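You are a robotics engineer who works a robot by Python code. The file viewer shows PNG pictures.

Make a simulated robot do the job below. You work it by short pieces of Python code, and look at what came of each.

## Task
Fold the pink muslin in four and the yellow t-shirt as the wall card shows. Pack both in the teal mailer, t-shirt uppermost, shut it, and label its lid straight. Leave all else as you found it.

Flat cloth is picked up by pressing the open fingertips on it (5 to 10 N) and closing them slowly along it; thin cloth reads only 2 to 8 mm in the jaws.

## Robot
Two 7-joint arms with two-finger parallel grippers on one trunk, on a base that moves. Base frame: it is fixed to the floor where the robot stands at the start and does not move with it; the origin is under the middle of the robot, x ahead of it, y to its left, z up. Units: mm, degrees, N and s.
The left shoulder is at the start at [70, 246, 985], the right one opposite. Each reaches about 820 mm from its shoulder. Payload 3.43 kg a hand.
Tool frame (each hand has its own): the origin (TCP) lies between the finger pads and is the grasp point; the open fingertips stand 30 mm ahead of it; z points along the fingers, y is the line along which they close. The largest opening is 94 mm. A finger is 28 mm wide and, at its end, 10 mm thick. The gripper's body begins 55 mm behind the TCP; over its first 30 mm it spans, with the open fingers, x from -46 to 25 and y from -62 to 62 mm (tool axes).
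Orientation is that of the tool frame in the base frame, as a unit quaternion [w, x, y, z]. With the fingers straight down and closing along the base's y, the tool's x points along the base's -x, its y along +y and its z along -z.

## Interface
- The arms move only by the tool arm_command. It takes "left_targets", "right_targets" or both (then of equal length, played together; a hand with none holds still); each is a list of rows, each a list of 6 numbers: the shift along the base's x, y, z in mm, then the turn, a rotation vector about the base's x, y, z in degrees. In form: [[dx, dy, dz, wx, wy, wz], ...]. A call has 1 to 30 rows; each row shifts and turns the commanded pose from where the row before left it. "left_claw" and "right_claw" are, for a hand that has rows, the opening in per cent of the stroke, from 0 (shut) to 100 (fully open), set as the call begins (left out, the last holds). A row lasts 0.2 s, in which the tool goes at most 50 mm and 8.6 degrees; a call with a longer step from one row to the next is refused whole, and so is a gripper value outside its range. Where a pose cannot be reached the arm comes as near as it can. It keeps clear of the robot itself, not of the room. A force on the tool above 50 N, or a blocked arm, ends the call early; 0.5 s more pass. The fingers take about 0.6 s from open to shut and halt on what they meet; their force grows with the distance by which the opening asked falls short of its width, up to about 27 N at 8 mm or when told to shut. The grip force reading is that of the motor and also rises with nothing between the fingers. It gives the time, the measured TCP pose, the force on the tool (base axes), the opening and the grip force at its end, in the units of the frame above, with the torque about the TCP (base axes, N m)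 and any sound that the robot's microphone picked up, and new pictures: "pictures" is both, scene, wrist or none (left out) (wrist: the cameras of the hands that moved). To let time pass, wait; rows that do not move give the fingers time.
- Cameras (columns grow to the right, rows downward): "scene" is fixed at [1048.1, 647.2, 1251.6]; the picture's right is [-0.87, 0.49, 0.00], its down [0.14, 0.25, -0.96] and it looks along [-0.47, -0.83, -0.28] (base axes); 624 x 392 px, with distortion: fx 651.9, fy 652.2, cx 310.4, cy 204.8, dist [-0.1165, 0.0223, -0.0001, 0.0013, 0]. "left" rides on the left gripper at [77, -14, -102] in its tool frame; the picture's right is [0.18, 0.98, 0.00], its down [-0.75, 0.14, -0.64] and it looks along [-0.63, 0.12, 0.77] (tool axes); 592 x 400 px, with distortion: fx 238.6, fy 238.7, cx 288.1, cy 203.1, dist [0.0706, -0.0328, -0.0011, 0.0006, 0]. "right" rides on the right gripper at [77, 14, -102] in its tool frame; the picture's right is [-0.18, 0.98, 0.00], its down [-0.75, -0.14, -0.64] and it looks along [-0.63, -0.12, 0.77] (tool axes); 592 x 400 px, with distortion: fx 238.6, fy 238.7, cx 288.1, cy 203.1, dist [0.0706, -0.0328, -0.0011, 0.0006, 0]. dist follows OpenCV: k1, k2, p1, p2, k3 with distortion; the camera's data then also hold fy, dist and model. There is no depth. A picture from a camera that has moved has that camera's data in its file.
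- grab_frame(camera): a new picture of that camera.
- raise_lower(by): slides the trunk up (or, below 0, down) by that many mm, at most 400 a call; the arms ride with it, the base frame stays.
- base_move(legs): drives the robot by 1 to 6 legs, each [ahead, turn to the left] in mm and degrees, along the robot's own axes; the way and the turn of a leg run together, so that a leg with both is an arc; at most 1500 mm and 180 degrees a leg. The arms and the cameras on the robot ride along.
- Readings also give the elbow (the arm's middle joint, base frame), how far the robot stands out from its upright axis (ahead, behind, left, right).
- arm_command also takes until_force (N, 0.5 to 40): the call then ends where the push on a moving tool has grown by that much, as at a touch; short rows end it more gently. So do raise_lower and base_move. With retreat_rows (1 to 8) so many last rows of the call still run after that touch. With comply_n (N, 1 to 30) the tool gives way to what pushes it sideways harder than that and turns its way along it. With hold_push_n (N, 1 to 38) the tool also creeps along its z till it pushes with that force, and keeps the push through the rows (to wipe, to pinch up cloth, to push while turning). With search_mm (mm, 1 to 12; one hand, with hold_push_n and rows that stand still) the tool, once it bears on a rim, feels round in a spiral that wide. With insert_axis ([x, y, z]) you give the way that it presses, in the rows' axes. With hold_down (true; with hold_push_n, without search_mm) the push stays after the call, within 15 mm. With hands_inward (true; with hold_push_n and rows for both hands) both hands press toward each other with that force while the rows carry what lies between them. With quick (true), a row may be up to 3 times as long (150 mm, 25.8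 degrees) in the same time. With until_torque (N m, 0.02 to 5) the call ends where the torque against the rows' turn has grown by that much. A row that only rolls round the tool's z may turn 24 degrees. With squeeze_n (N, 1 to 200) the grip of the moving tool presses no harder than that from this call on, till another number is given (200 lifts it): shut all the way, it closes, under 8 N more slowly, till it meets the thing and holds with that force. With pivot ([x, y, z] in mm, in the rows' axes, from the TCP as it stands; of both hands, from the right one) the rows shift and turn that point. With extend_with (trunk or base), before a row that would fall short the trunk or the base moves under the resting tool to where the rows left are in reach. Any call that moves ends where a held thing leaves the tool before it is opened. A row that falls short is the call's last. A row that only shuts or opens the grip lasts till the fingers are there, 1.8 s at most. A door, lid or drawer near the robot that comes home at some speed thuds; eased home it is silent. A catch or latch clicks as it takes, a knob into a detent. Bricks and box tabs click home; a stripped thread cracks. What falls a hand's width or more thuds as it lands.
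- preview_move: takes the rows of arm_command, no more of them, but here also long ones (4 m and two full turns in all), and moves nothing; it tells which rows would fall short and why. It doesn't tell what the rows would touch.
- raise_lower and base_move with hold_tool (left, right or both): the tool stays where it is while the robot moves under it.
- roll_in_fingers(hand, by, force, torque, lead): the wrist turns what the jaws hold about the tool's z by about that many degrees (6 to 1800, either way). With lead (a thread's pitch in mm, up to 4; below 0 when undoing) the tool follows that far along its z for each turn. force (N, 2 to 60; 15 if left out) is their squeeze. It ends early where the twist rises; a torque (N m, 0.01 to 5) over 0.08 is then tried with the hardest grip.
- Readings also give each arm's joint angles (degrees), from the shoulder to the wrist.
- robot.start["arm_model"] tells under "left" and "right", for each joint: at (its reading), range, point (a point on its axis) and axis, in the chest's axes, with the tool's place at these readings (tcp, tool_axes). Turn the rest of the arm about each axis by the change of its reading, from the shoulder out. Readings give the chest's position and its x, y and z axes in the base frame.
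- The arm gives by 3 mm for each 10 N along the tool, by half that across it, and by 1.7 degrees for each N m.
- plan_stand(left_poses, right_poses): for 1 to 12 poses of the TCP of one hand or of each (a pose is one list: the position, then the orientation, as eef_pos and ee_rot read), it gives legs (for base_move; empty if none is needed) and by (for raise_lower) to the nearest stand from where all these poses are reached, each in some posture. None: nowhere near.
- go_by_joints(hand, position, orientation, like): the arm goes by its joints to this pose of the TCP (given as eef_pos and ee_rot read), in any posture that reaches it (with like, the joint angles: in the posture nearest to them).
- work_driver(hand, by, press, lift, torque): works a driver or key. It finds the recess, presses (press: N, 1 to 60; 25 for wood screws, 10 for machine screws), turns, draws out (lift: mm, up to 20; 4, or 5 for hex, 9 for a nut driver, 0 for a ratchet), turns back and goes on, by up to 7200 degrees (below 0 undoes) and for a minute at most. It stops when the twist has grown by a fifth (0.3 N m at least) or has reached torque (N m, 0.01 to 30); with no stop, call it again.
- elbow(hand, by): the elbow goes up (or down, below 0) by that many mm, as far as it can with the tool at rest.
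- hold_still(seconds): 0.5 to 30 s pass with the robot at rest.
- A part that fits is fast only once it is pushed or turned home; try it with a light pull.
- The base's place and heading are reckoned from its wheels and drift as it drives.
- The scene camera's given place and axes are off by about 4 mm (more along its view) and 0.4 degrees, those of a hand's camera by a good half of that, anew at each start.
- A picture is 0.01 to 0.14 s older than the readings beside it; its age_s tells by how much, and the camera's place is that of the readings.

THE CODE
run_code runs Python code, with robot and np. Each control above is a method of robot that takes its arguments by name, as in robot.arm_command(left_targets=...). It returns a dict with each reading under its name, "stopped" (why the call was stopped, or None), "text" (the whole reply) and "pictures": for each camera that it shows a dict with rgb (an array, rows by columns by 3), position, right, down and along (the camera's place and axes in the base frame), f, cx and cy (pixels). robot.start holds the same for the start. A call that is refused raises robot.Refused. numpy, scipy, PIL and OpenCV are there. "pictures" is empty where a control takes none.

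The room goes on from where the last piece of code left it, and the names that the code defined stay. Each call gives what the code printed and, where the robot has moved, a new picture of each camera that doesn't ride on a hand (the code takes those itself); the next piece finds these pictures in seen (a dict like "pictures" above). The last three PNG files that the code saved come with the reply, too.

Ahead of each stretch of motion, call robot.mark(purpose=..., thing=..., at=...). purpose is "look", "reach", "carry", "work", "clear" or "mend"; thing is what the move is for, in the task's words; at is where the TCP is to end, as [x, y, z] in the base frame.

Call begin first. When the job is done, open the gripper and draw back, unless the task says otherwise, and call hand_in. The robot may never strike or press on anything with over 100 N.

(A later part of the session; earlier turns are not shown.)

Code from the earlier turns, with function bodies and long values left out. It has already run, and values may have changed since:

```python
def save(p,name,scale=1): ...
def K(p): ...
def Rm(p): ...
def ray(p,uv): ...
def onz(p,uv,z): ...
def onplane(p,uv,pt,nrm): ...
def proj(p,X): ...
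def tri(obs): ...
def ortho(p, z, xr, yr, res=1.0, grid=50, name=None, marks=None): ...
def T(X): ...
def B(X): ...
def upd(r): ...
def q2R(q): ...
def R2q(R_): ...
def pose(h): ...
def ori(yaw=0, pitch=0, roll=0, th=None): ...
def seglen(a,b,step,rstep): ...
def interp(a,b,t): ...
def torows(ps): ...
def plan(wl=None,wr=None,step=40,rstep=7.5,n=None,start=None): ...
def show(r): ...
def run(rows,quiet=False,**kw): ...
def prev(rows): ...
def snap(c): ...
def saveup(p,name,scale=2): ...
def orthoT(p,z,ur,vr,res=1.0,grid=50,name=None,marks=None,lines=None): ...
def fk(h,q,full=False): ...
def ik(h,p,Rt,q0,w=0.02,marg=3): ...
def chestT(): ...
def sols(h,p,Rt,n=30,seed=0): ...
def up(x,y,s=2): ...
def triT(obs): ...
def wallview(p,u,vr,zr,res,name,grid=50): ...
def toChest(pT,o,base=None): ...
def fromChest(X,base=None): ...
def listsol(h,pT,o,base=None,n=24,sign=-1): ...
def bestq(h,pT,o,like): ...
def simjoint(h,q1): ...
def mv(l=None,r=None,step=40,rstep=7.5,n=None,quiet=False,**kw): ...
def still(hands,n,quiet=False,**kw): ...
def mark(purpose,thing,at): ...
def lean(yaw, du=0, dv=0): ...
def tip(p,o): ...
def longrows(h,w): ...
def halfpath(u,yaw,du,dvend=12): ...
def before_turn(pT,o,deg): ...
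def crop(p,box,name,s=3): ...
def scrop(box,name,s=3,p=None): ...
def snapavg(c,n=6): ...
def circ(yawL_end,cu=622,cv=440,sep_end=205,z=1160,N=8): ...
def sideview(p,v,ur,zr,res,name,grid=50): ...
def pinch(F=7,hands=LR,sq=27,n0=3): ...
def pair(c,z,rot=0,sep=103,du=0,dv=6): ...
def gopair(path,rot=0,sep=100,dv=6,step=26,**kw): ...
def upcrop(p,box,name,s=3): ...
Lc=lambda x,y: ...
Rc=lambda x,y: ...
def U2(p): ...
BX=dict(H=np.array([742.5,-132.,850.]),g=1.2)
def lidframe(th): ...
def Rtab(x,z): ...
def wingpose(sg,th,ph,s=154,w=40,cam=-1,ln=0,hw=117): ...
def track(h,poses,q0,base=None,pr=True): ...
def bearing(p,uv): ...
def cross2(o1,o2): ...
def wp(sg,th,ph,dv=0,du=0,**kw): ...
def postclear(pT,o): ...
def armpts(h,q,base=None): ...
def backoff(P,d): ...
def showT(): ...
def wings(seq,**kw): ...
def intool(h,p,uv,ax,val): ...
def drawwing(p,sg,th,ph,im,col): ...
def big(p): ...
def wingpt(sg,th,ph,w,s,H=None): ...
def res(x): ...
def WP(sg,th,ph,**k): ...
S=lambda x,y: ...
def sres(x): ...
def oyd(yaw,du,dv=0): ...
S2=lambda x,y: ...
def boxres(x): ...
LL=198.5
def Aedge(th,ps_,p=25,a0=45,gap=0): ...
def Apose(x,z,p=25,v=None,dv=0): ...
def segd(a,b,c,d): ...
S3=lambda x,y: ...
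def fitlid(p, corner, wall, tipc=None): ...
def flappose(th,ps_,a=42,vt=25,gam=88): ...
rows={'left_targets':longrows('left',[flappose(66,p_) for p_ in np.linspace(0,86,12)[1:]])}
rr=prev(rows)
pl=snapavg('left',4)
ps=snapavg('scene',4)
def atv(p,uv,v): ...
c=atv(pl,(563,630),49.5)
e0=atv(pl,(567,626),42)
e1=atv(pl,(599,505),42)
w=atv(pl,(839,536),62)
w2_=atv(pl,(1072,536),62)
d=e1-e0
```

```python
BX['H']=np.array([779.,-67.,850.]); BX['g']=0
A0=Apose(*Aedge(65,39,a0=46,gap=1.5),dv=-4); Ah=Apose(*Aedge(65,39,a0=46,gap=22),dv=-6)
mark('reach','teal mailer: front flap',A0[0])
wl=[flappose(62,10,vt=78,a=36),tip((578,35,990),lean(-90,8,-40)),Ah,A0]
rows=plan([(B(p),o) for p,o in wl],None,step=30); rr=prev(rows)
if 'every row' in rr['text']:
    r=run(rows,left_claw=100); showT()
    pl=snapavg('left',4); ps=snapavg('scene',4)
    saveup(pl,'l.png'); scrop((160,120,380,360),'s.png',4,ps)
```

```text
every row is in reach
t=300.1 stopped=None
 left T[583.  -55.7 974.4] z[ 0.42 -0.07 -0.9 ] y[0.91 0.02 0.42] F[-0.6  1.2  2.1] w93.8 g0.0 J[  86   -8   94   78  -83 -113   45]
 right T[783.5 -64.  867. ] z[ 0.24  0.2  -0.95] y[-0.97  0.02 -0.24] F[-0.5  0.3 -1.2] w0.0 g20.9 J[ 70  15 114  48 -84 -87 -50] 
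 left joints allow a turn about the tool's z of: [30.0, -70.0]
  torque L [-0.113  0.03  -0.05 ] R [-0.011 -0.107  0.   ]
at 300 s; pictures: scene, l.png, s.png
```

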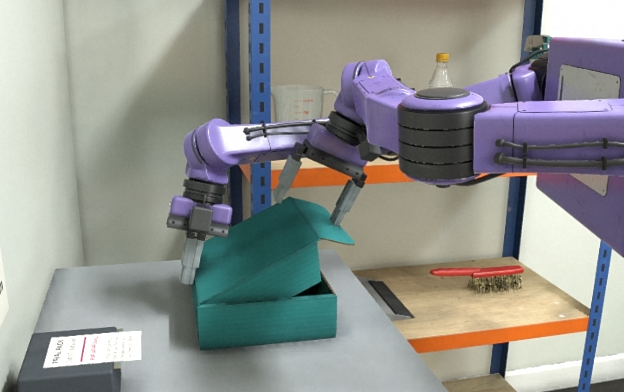

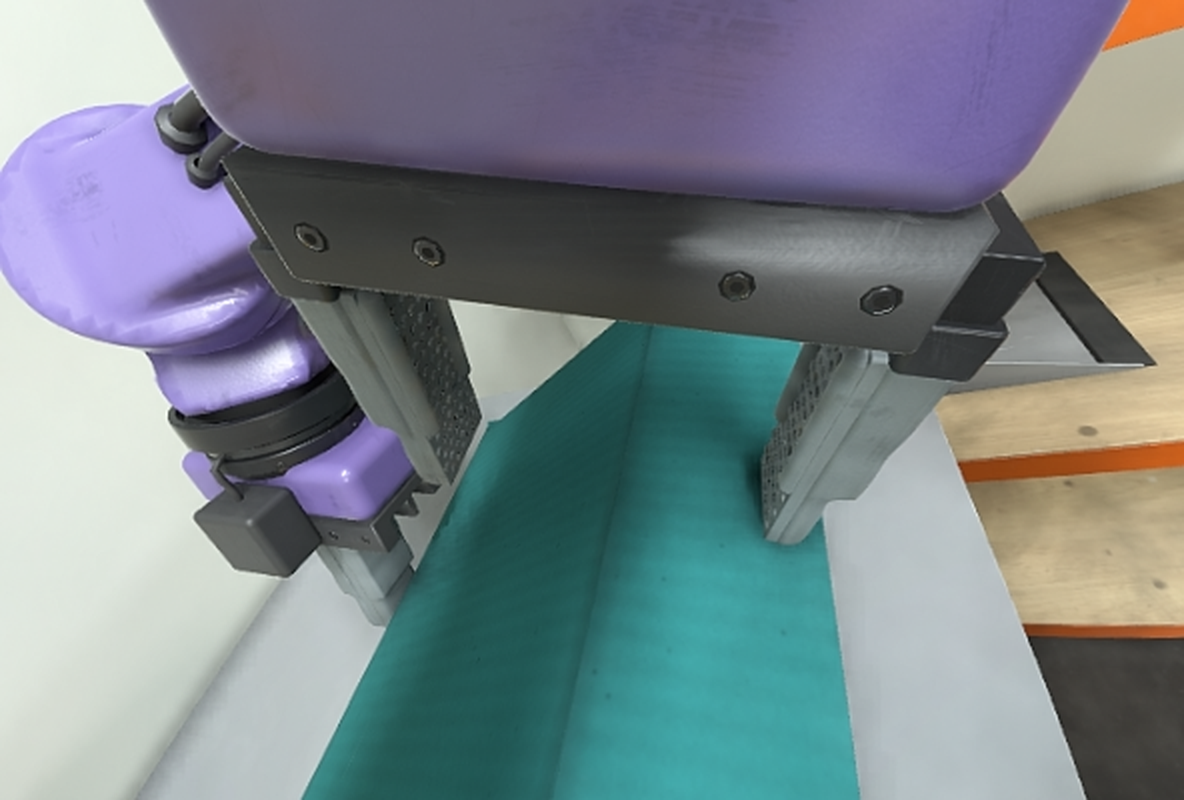

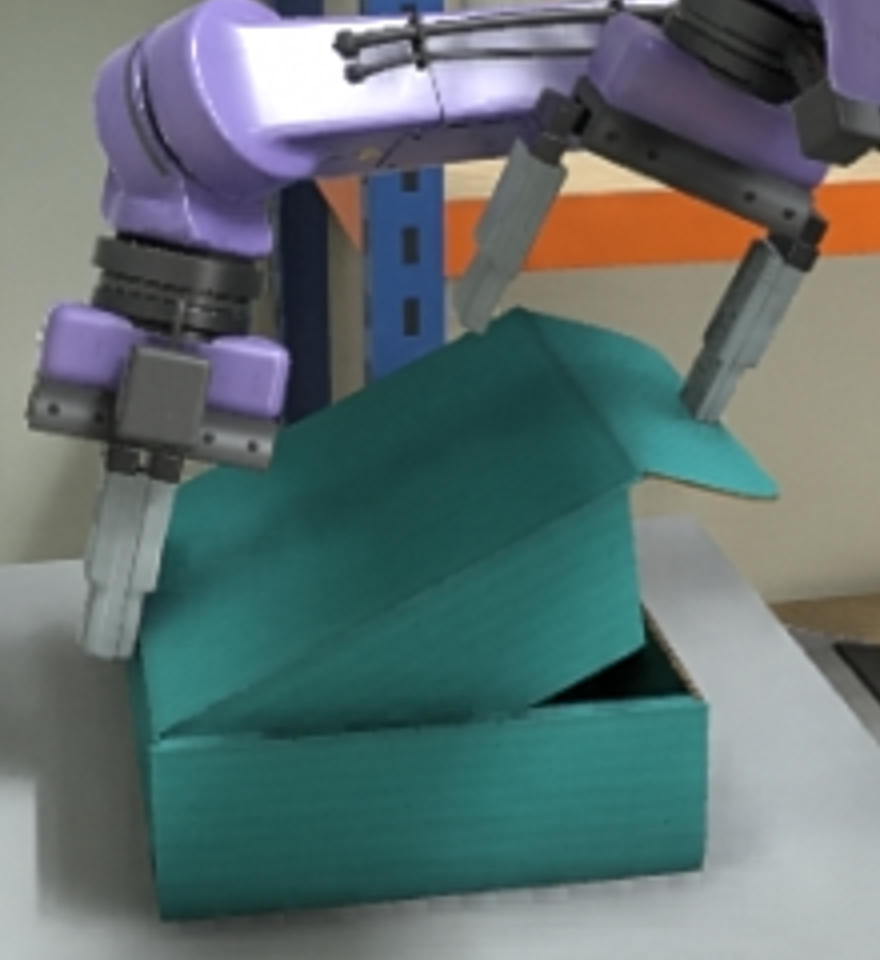

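```python
mark('work','teal mailer: fold the front flap and tuck it in',Apose(196,5,17)[0])
seqA=[(65.2,48),(65.5,58),(65.8,68),(66,78),(66.3,88)]
PA=[Apose(*Aedge(t,p_,a0=46),dv=-4) for t,p_ in seqA]
r=run({'left_targets':longrows('left',PA)}); showT()
pl=snapavg('left',4); ps=snapavg('scene',4)
saveup(pl,'l.png'); scrop((160,120,380,360),'s.png',4,ps)
```

```text
t=301.7 stopped=None
 left T[604.2 -55.7 936.2] z[ 0.41 -0.07 -0.91] y[0.91 0.02 0.41] F[-5.   0.8  3.1] w94.0 g0.0 J[  82   -8   92   74  -89 -107   39]
 right T[783.8 -64.4 867.2] z[ 0.25  0.2  -0.95] y[-0.97  0.02 -0.25] F[ 2.9 -0.4 -0.9] w0.0 g20.8 J[ 70  15 114  48 -84 -86 -51] 
 left joints allow a turn about the tool's z of: [120.0, -120.0]
  torque L [-0.106  0.188  0.02 ] R [-0.019 -0.151  0.04 ]
at 302 s; pictures: scene, l.png, s.png
```

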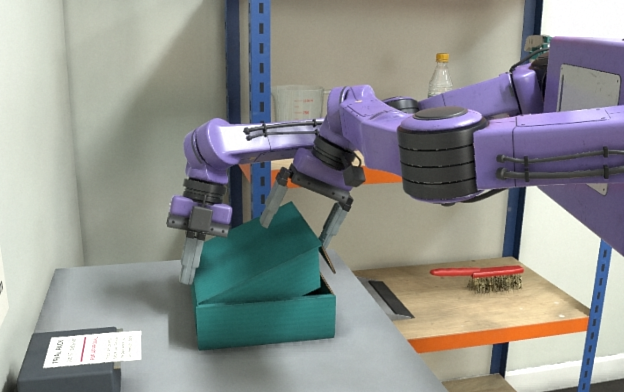

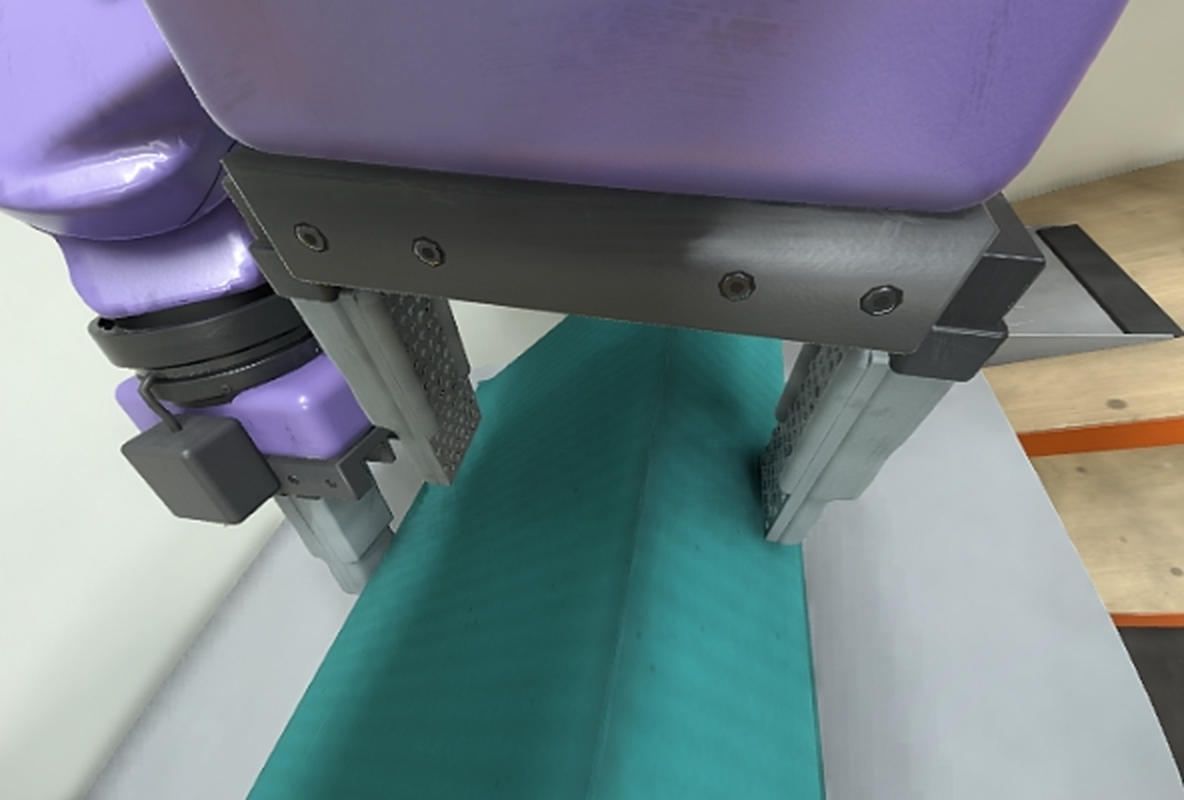

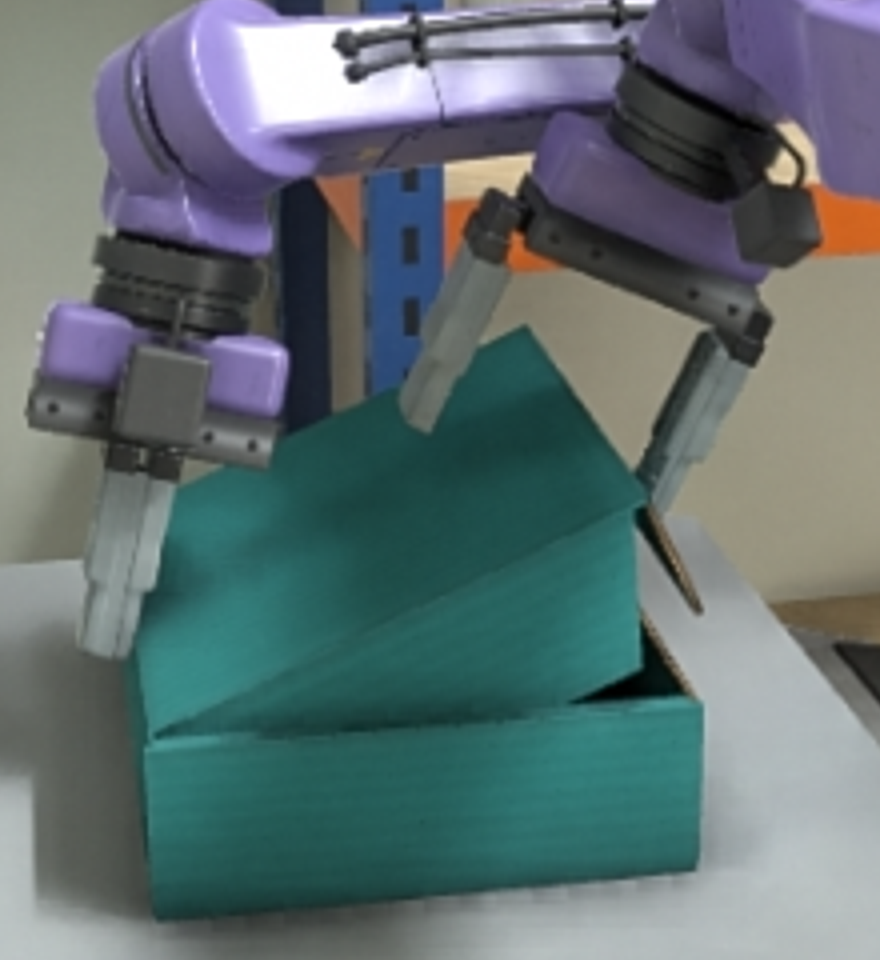

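```python
print(fitlid(ps,S3(647,496),S3(703,705)))
BX['H']=np.array([780.,-67.,850.])
seqA=[(66.3,97),(66.4,105),(66.6,112)]
PA=[Apose(*Aedge(t,p_,a0=45),dv=-4,p=pp) for (t,p_),pp in zip(seqA,(24.5,24,23))]
print([np.round(Aedge(t,p_,a0=45),1) for t,p_ in seqA])
r=run({'left_targets':longrows('left',PA)}); showT()
pl=snapavg('left',6); ps=snapavg('scene',6)
saveup(pl,'l.png'); scrop((250,190,370,330),'s.png',7,ps)
```

```text
(array([67.5, 10.4,  3.5]), array([-0.6,  0.2,  0.6, -0.3]))
[array([196.1,  37.1]), array([190.1,  35.2]), array([184.8,  33.9])]
t=302.9 stopped=None
 left T[626.7 -55.1 929.6] z[ 0.39 -0.07 -0.92] y[0.92 0.01 0.39] F[-5.6  0.   2.7] w94.0 g0.0 J[  81   -8   92   69  -90 -104   33]
 right T[784.1 -64.4 867.2] z[ 0.25  0.2  -0.95] y[-0.97  0.02 -0.25] F[ 4.  -0.5 -1.4] w0.0 g21.2 J[ 70  15 114  48 -84 -86 -51] 
 left joints allow a turn about the tool's z of: [110.0, -120.0]
  torque L [-0.017  0.203  0.03 ] R [-0.049 -0.191  0.04 ]
at 303 s; pictures: scene, l.png, s.png
```

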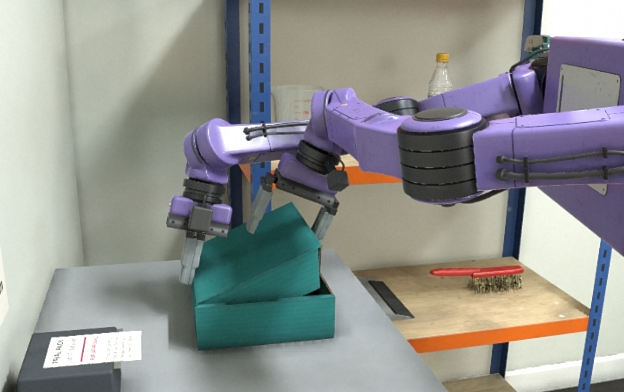

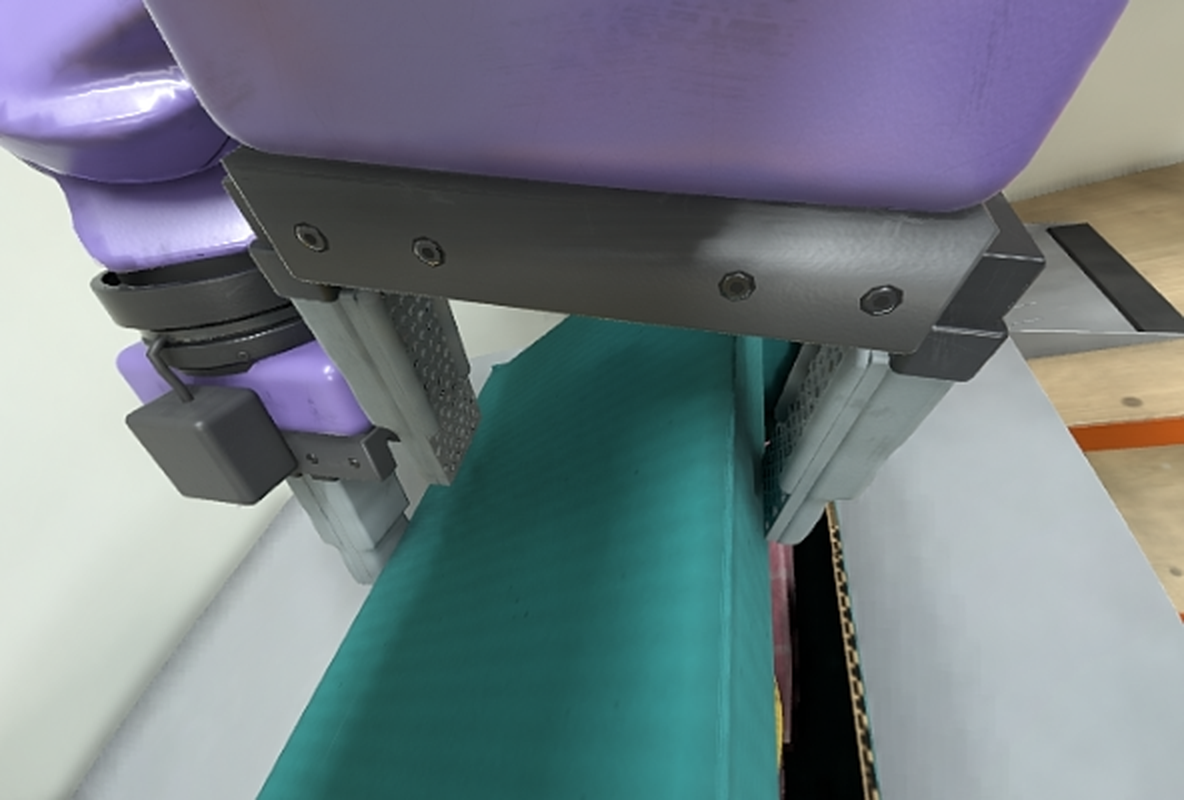

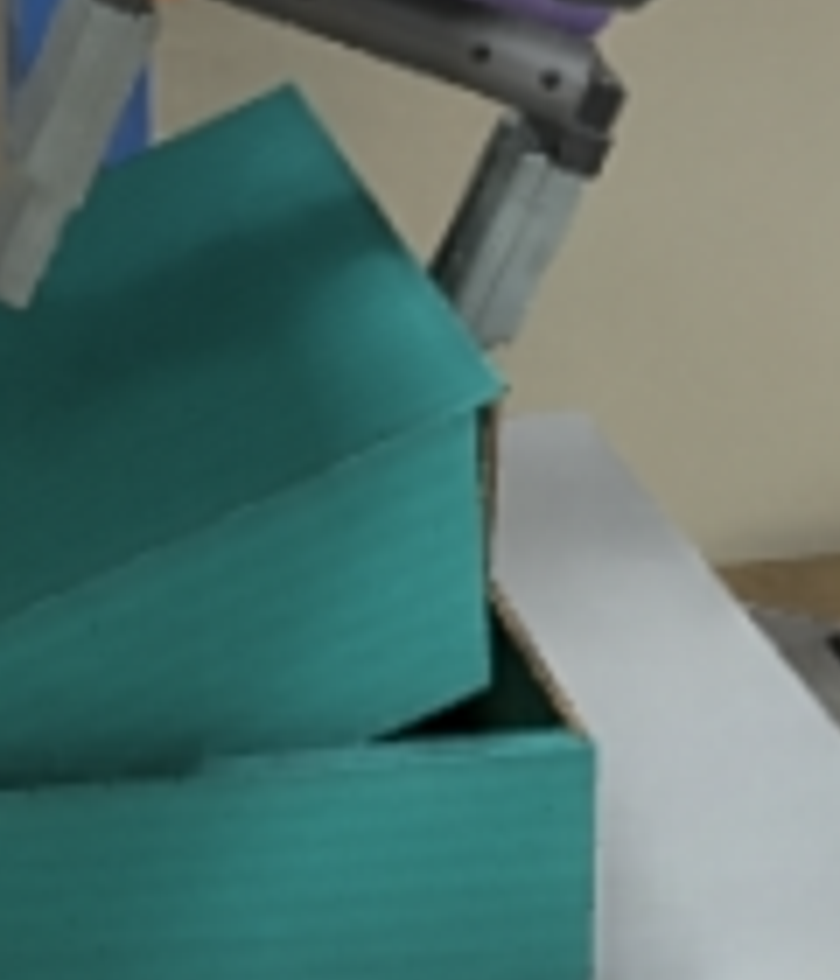

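```python
PA=[Apose(187.5,24,21,dv=-4),Apose(190.5,15,19,dv=-4),Apose(194,6,17,dv=-4)]
r=run({'left_targets':longrows('left',PA)}); showT()
pl=snapavg('left',6); ps=snapavg('scene',6)
saveup(pl,'l.png'); scrop((210,190,370,330),'s.png',6,ps)
```

```text
t=304.1 stopped=None
 left T[623.6 -55.3 899.3] z[ 0.31 -0.07 -0.95] y[0.95 0.01 0.31] F[-2.8  1.   5.6] w94.0 g0.1 J[  77   -9   93   65  -90 -102   29]
 right T[783.9 -64.3 867.3] z[ 0.25  0.2  -0.95] y[-0.97  0.02 -0.25] F[ 3.  -1.1 -0.8] w0.0 g21.2 J[ 70  15 114  48 -84 -86 -51] 
 left joints allow a turn about the tool's z of: [110.0, -140.0]
  torque L [ 0.027 -0.273  0.1  ] R [-0.04  -0.188  0.04 ]
at 304 s; pictures: scene, l.png, s.png
```

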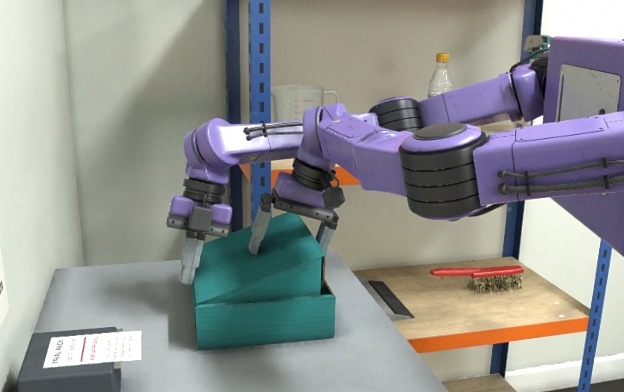

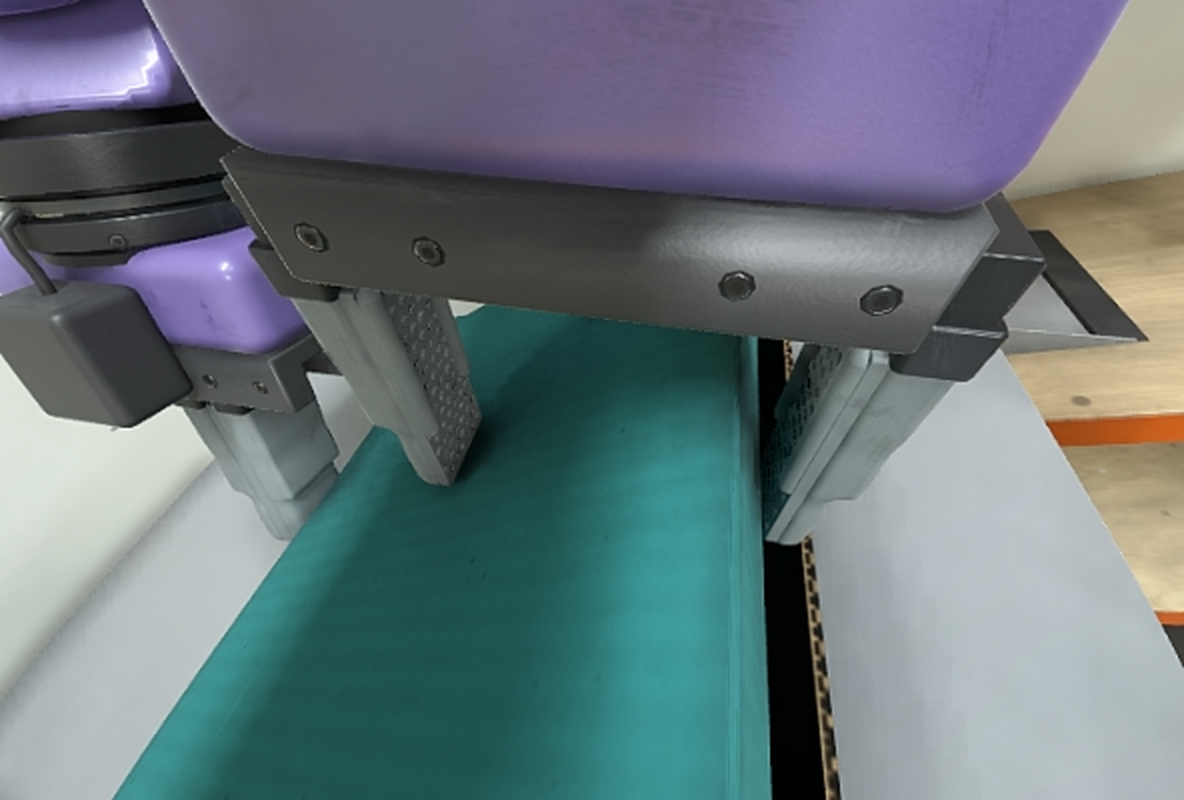

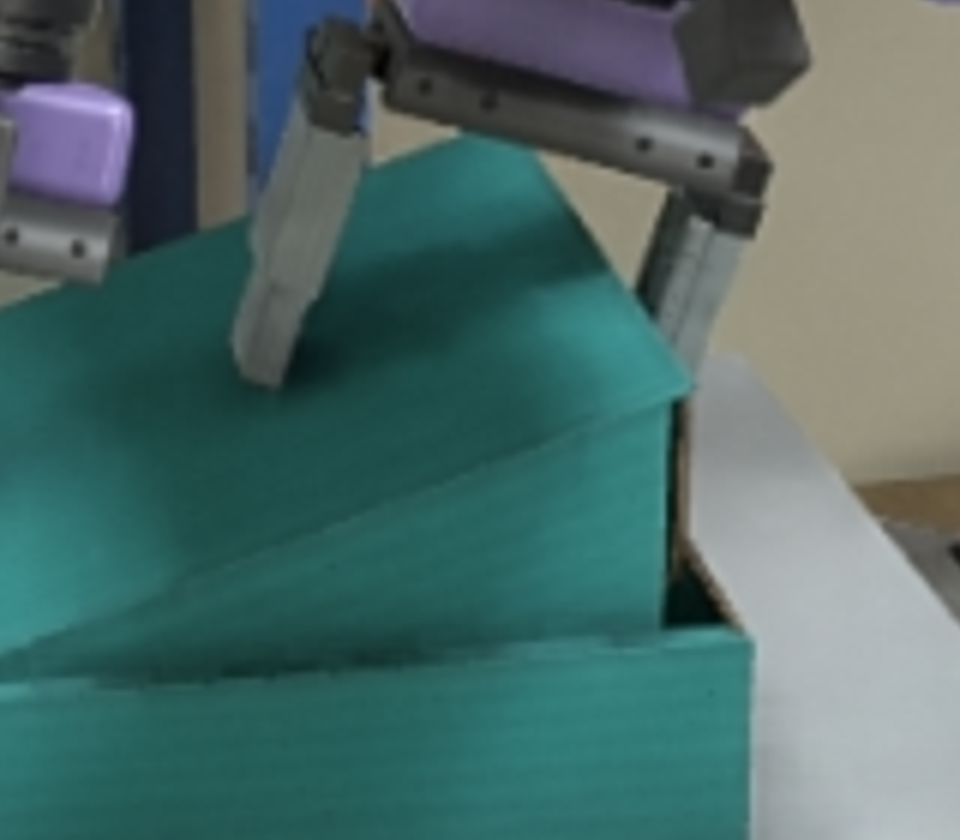

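```python
PA=[Apose(201,8.2,17,dv=-4),Apose(209,10.2,17,dv=-4)]
r=run({'left_targets':longrows('left',PA)}); showT()
pl=snapavg('left',6); ps=snapavg('scene',6)
saveup(pl,'l.png'); scrop((210,190,370,330),'s.png',6,ps)
```

```text
t=305.0 stopped=None
 left T[607.3 -54.9 901.1] z[ 0.29 -0.07 -0.95] y[0.96 0.01 0.29] F[ 0.1 -0.2  2.3] w94.0 g0.4 J[  78   -8   92   68  -88 -103   32]
 right T[783.2 -64.1 867. ] z[ 0.24  0.2  -0.95] y[-0.97  0.02 -0.24] F[-0.4  0.2 -0.8] w0.0 g20.8 J[ 70  15 114  48 -84 -87 -51] 
 left joints allow a turn about the tool's z of: [110.0, -140.0]
  torque L [-0.031 -0.144  0.02 ] R [-0.029 -0.081 -0.01 ]
at 305 s; pictures: scene, l.png, s.png
```

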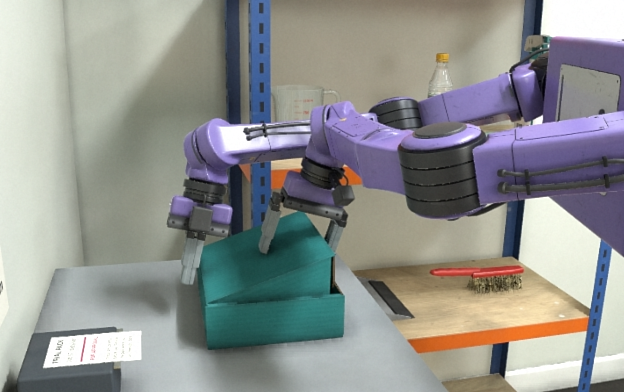

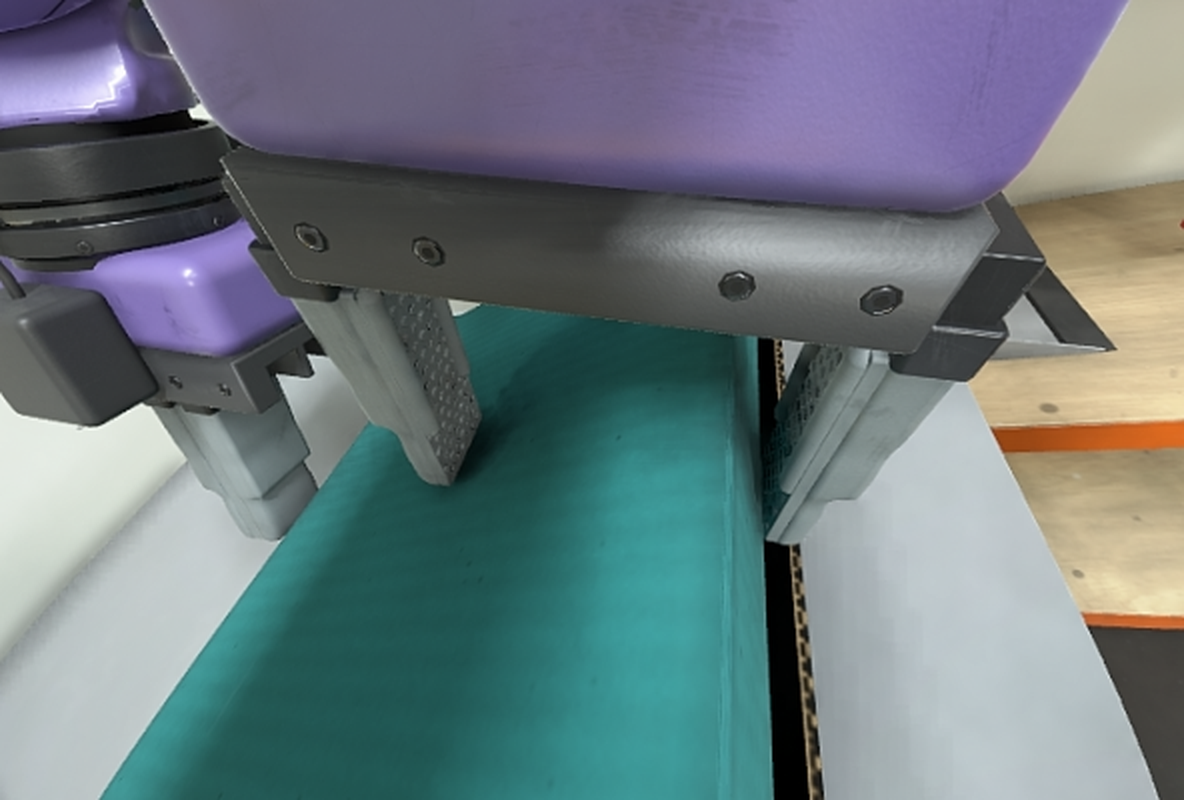

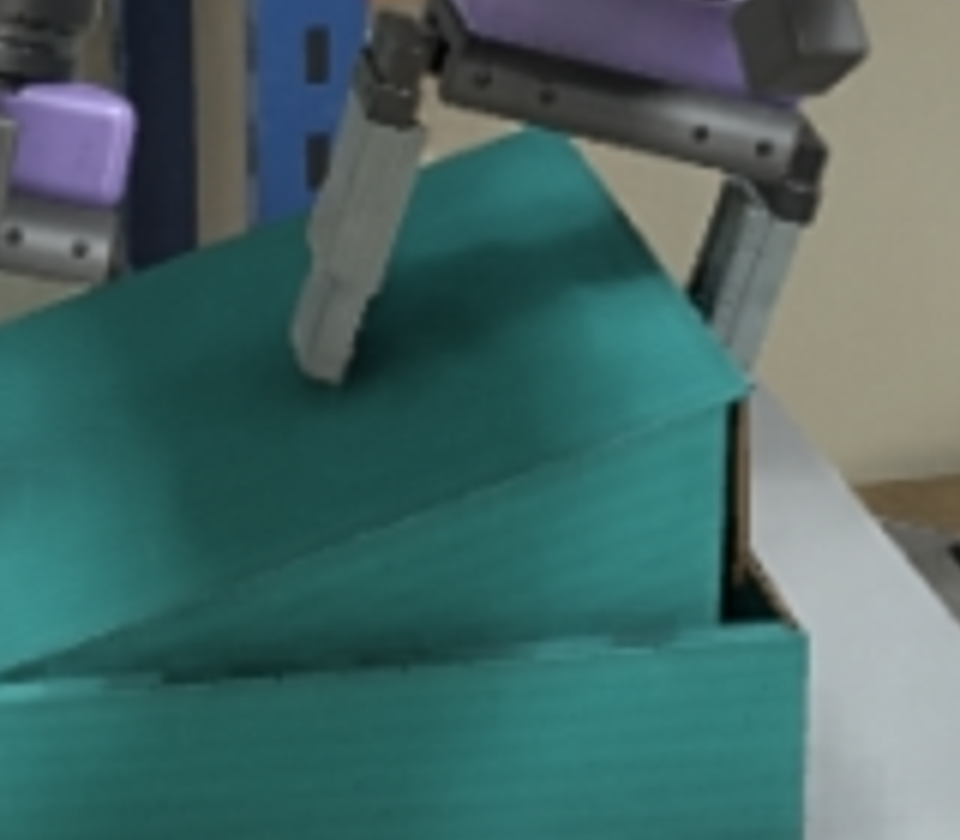

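```python
S4=lambda x,y:(210+x/6-0.5,190+y/6-0.5)
print(fitlid(ps,S4(752,385),S4(808,632)))
BX['H']=np.array([766.,-67.,850.])
oP=lean(90,5,6)
wr=[tip((790,-68,880),lean(90,13,12)),tip((730,-135,915),lean(90,10,10)),tip((650,-150,918),oP),tip((625,-150,904),oP),tip((624,-150,891),oP)]
mark('reach','teal mailer: lid',wr[-1][0])
rows=plan(None,[(B(p),o) for p,o in wr[:-1]],step=34); rows['right_targets']+=torows([(B(wr[-2][0]),oP),(B(tip((624.5,-150,897),oP)[0]),oP),(B(wr[-1][0]),oP)])
rr=prev(rows)
if 'every row' in rr['text']:
    r=run(rows); showT()
    pr=snapavg('right',4); ps=snapavg('scene',6)
    saveup(pr,'r.png'); scrop((190,180,370,350),'s.png',5,ps)
```

```text
(array([72.9, -4.5,  3.5]), array([-0.7,  0.2,  0.7, -0.2]))
every row is in reach
t=307.5 stopped=None
 left T[607.2 -54.8 901.2] z[ 0.29 -0.07 -0.96] y[0.96 0.01 0.29] F[0.2 0.4 0.5] w94.0 g0.0 J[  78   -8   92   68  -87 -103   32]
 right T[ 621.3 -152.9  922.4] z[ 0.09  0.11 -0.99] y[-1.    0.01 -0.09] F[-0.1  1.6  2.6] w0.0 g20.8 J[  68   51  112   95  -67 -107  -28] 
 right joints allow a turn about the tool's z of: [130.0, -150.0]
  torque L [-0.071  0.031  0.   ] R [-0.122 -0.046  0.01 ]
at 308 s; pictures: scene, r.png, s.png
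```

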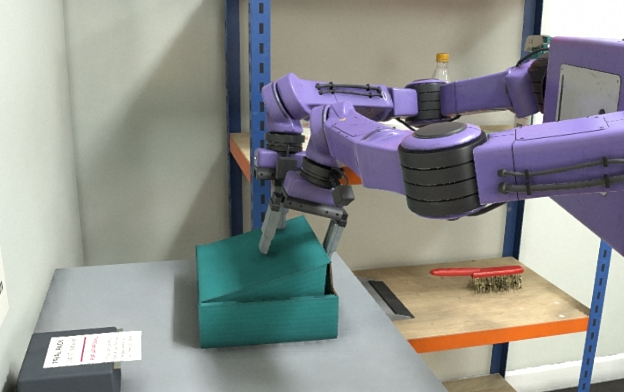

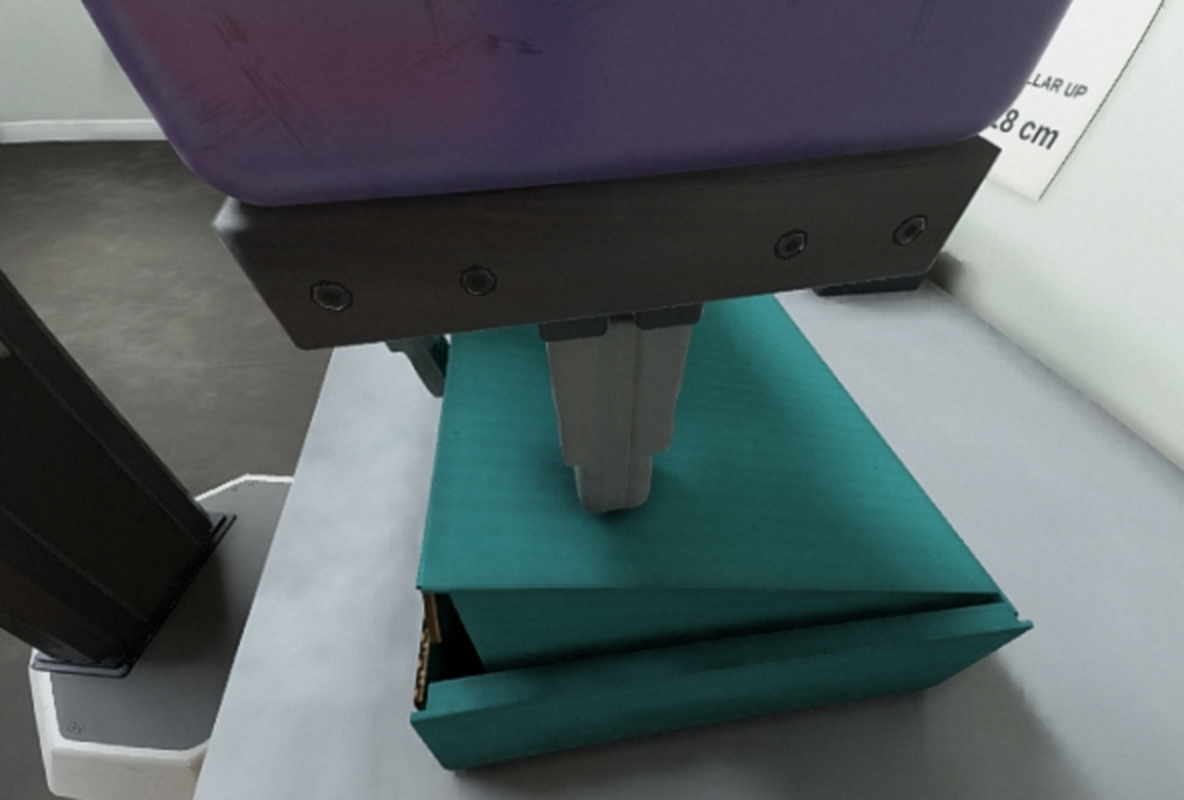

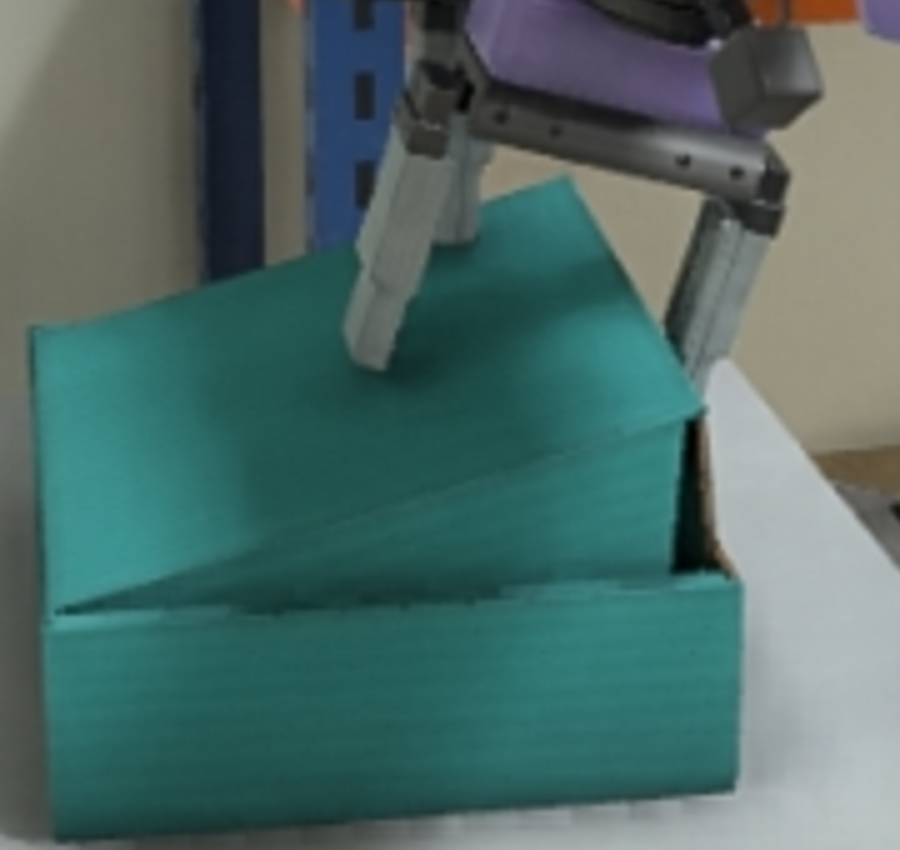

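```python
mark('work','teal mailer: press the lid shut',tip((620,-150,853),oP)[0])
pL,oL=pose('left'); pL=T(pL)
wl=[(pL+[-8,2,14],oL),(pL+[-10,15,58],lean(-90,24,-4)),(pL+[0,70,85],lean(-90,40,-8)),(pL+[10,120,88],lean(-90,52,-12))]
wr=[tip((623.5,-150,887),oP),tip((622,-150,877),oP),tip((620.5,-150,866),oP),tip((620,-150,858),oP)]
rows=plan([(B(p),o) for p,o in wl],[(B(p),o) for p,o in wr],step=26); rr=prev(rows)
if 'every row' in rr['text']:
    r=run(rows,left_claw=30); showT()
    pr=snapavg('right',4); ps=snapavg('scene',6); pl=snapavg('left',4)
    saveup(pl,'l.png'); saveup(pr,'r.png'); scrop((190,180,370,350),'s.png',5,ps)
```

```text
every row is in reach
t=309.5 stopped=None
 left T[616.8  64.5 989.5] z[ 0.78 -0.18 -0.6 ] y[0.62 0.09 0.78] F[-1.2  0.3  0.2] w27.7 g0.0 J[  87   19   84  115 -111 -113   59]
 right T[ 617.7 -153.   886.7] z[ 0.08  0.11 -0.99] y[-1.   -0.   -0.08] F[-0.4  2.   2.3] w0.0 g21.1 J[  63   50  113   94  -71 -103  -32] 
 left joints allow a turn about the tool's z of: [240.0, -160.0] | right joints allow a turn about the tool's z of: [210.0, -140.0]
  torque L [-0.084 -0.107  0.   ] R [-0.082 -0.003  0.02 ]
at 310 s; pictures: scene, l.png, r.png, s.png
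```

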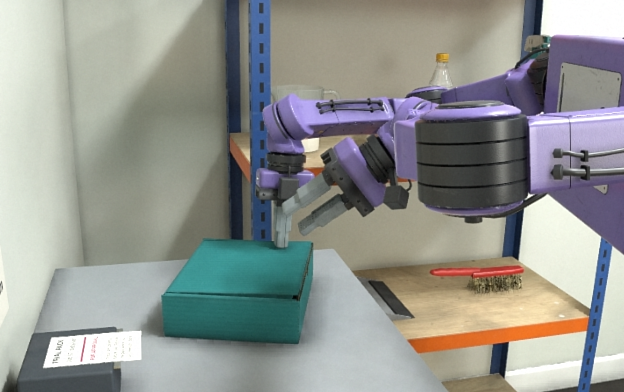

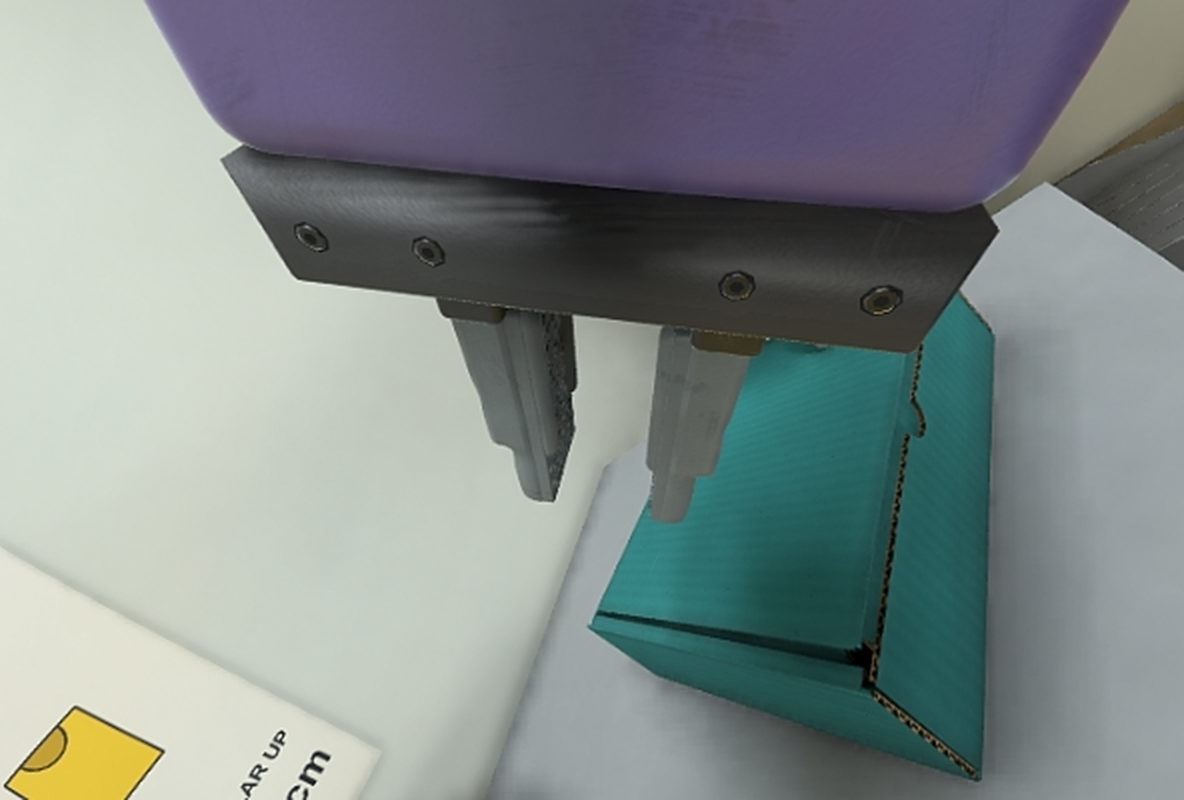

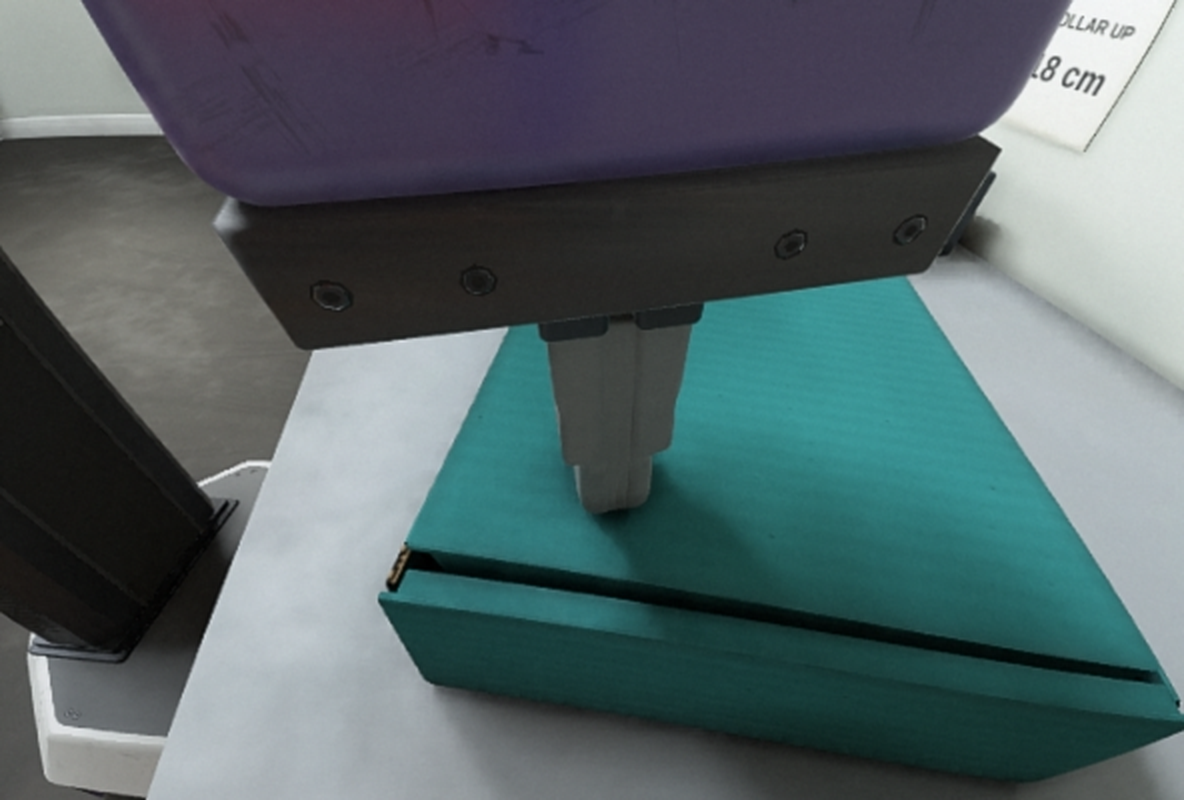

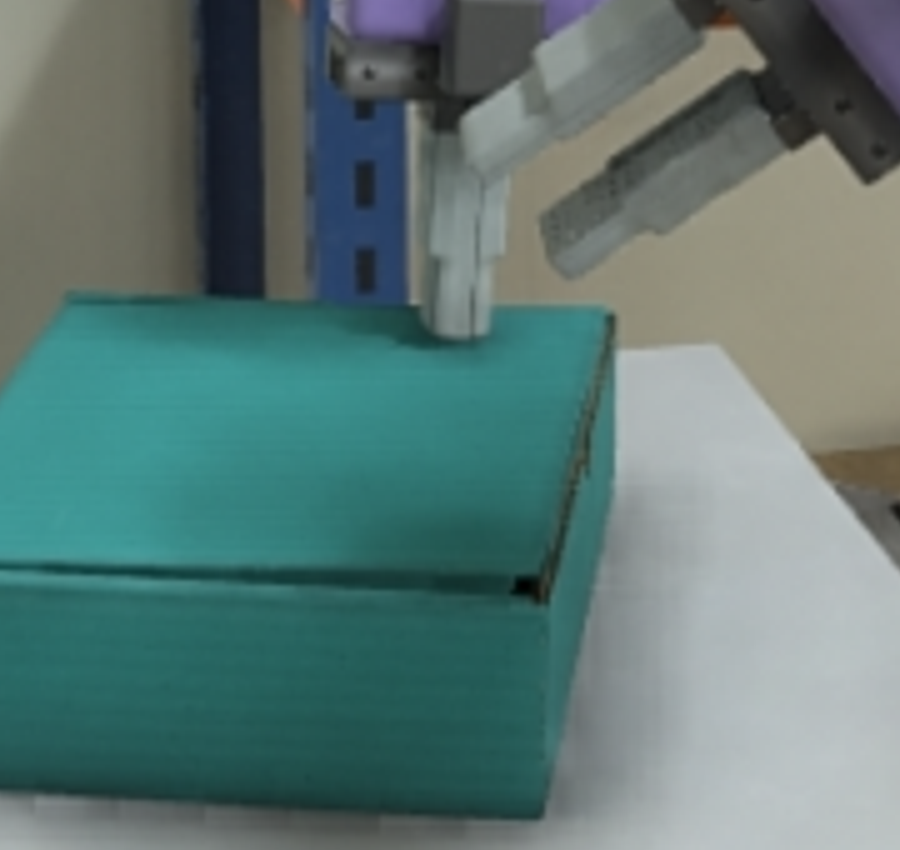

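```python
r=upd(robot.arm_command(right_targets=[[0,0,-2,0,0,0]]*7,until_force=9)); show(r)
r=still(['right'],2)
pr=snapavg('right',4); pl=snapavg('left',4); ps=snapavg('scene',6)
saveup(pr,'r.png'); upcrop(pl,(560,280,1020,800),'l.png',2); scrop((150,210,330,360),'s.png',5,ps)
```

```text
t=311.7 stopped=stopped in row 7 (right hand): the force on the tool changed by as much as was asked; the commanded pose now lies on the row's line, as far along as the tool got
 left T[616.4  64.5 989.6] z[ 0.78 -0.18 -0.6 ] y[0.62 0.09 0.78] F[-1.5  0.3  0.5] w27.7 g0.2 J[  87   19   84  115 -111 -113   59]
 right T[ 617.7 -152.8  878.6] z[ 0.08  0.1  -0.99] y[-1.    0.   -0.08] F[-1.4  0.4  3.4] w0.0 g21.6 J[  62   50  112   93  -72 -102  -32] 
 right joints allow a turn about the tool's z of: [210.0, -140.0] | stopped in row 7 (right hand): the force on the tool changed by as much as was asked; the commanded pose now lies on the row's line, as far along as the tool got
t=312.2 stopped=None
 left T[616.8  64.5 989.5] z[ 0.78 -0.18 -0.6 ] y[0.62 0.09 0.78] F[-1.8  0.1  0.2] w27.7 g0.0 J[  87   19   84  115 -111 -113   59]
 right T[ 617.7 -152.8  878.7] z[ 0.08  0.11 -0.99] y[-1.   -0.   -0.08] F[-0.   0.4  3.4] w0.0 g21.3 J[  62   50  112   94  -72 -102  -32] 
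 right joints allow a turn about the tool's z of: [210.0, -140.0]
at 312 s; pictures: scene, r.png, l.png, s.png
```

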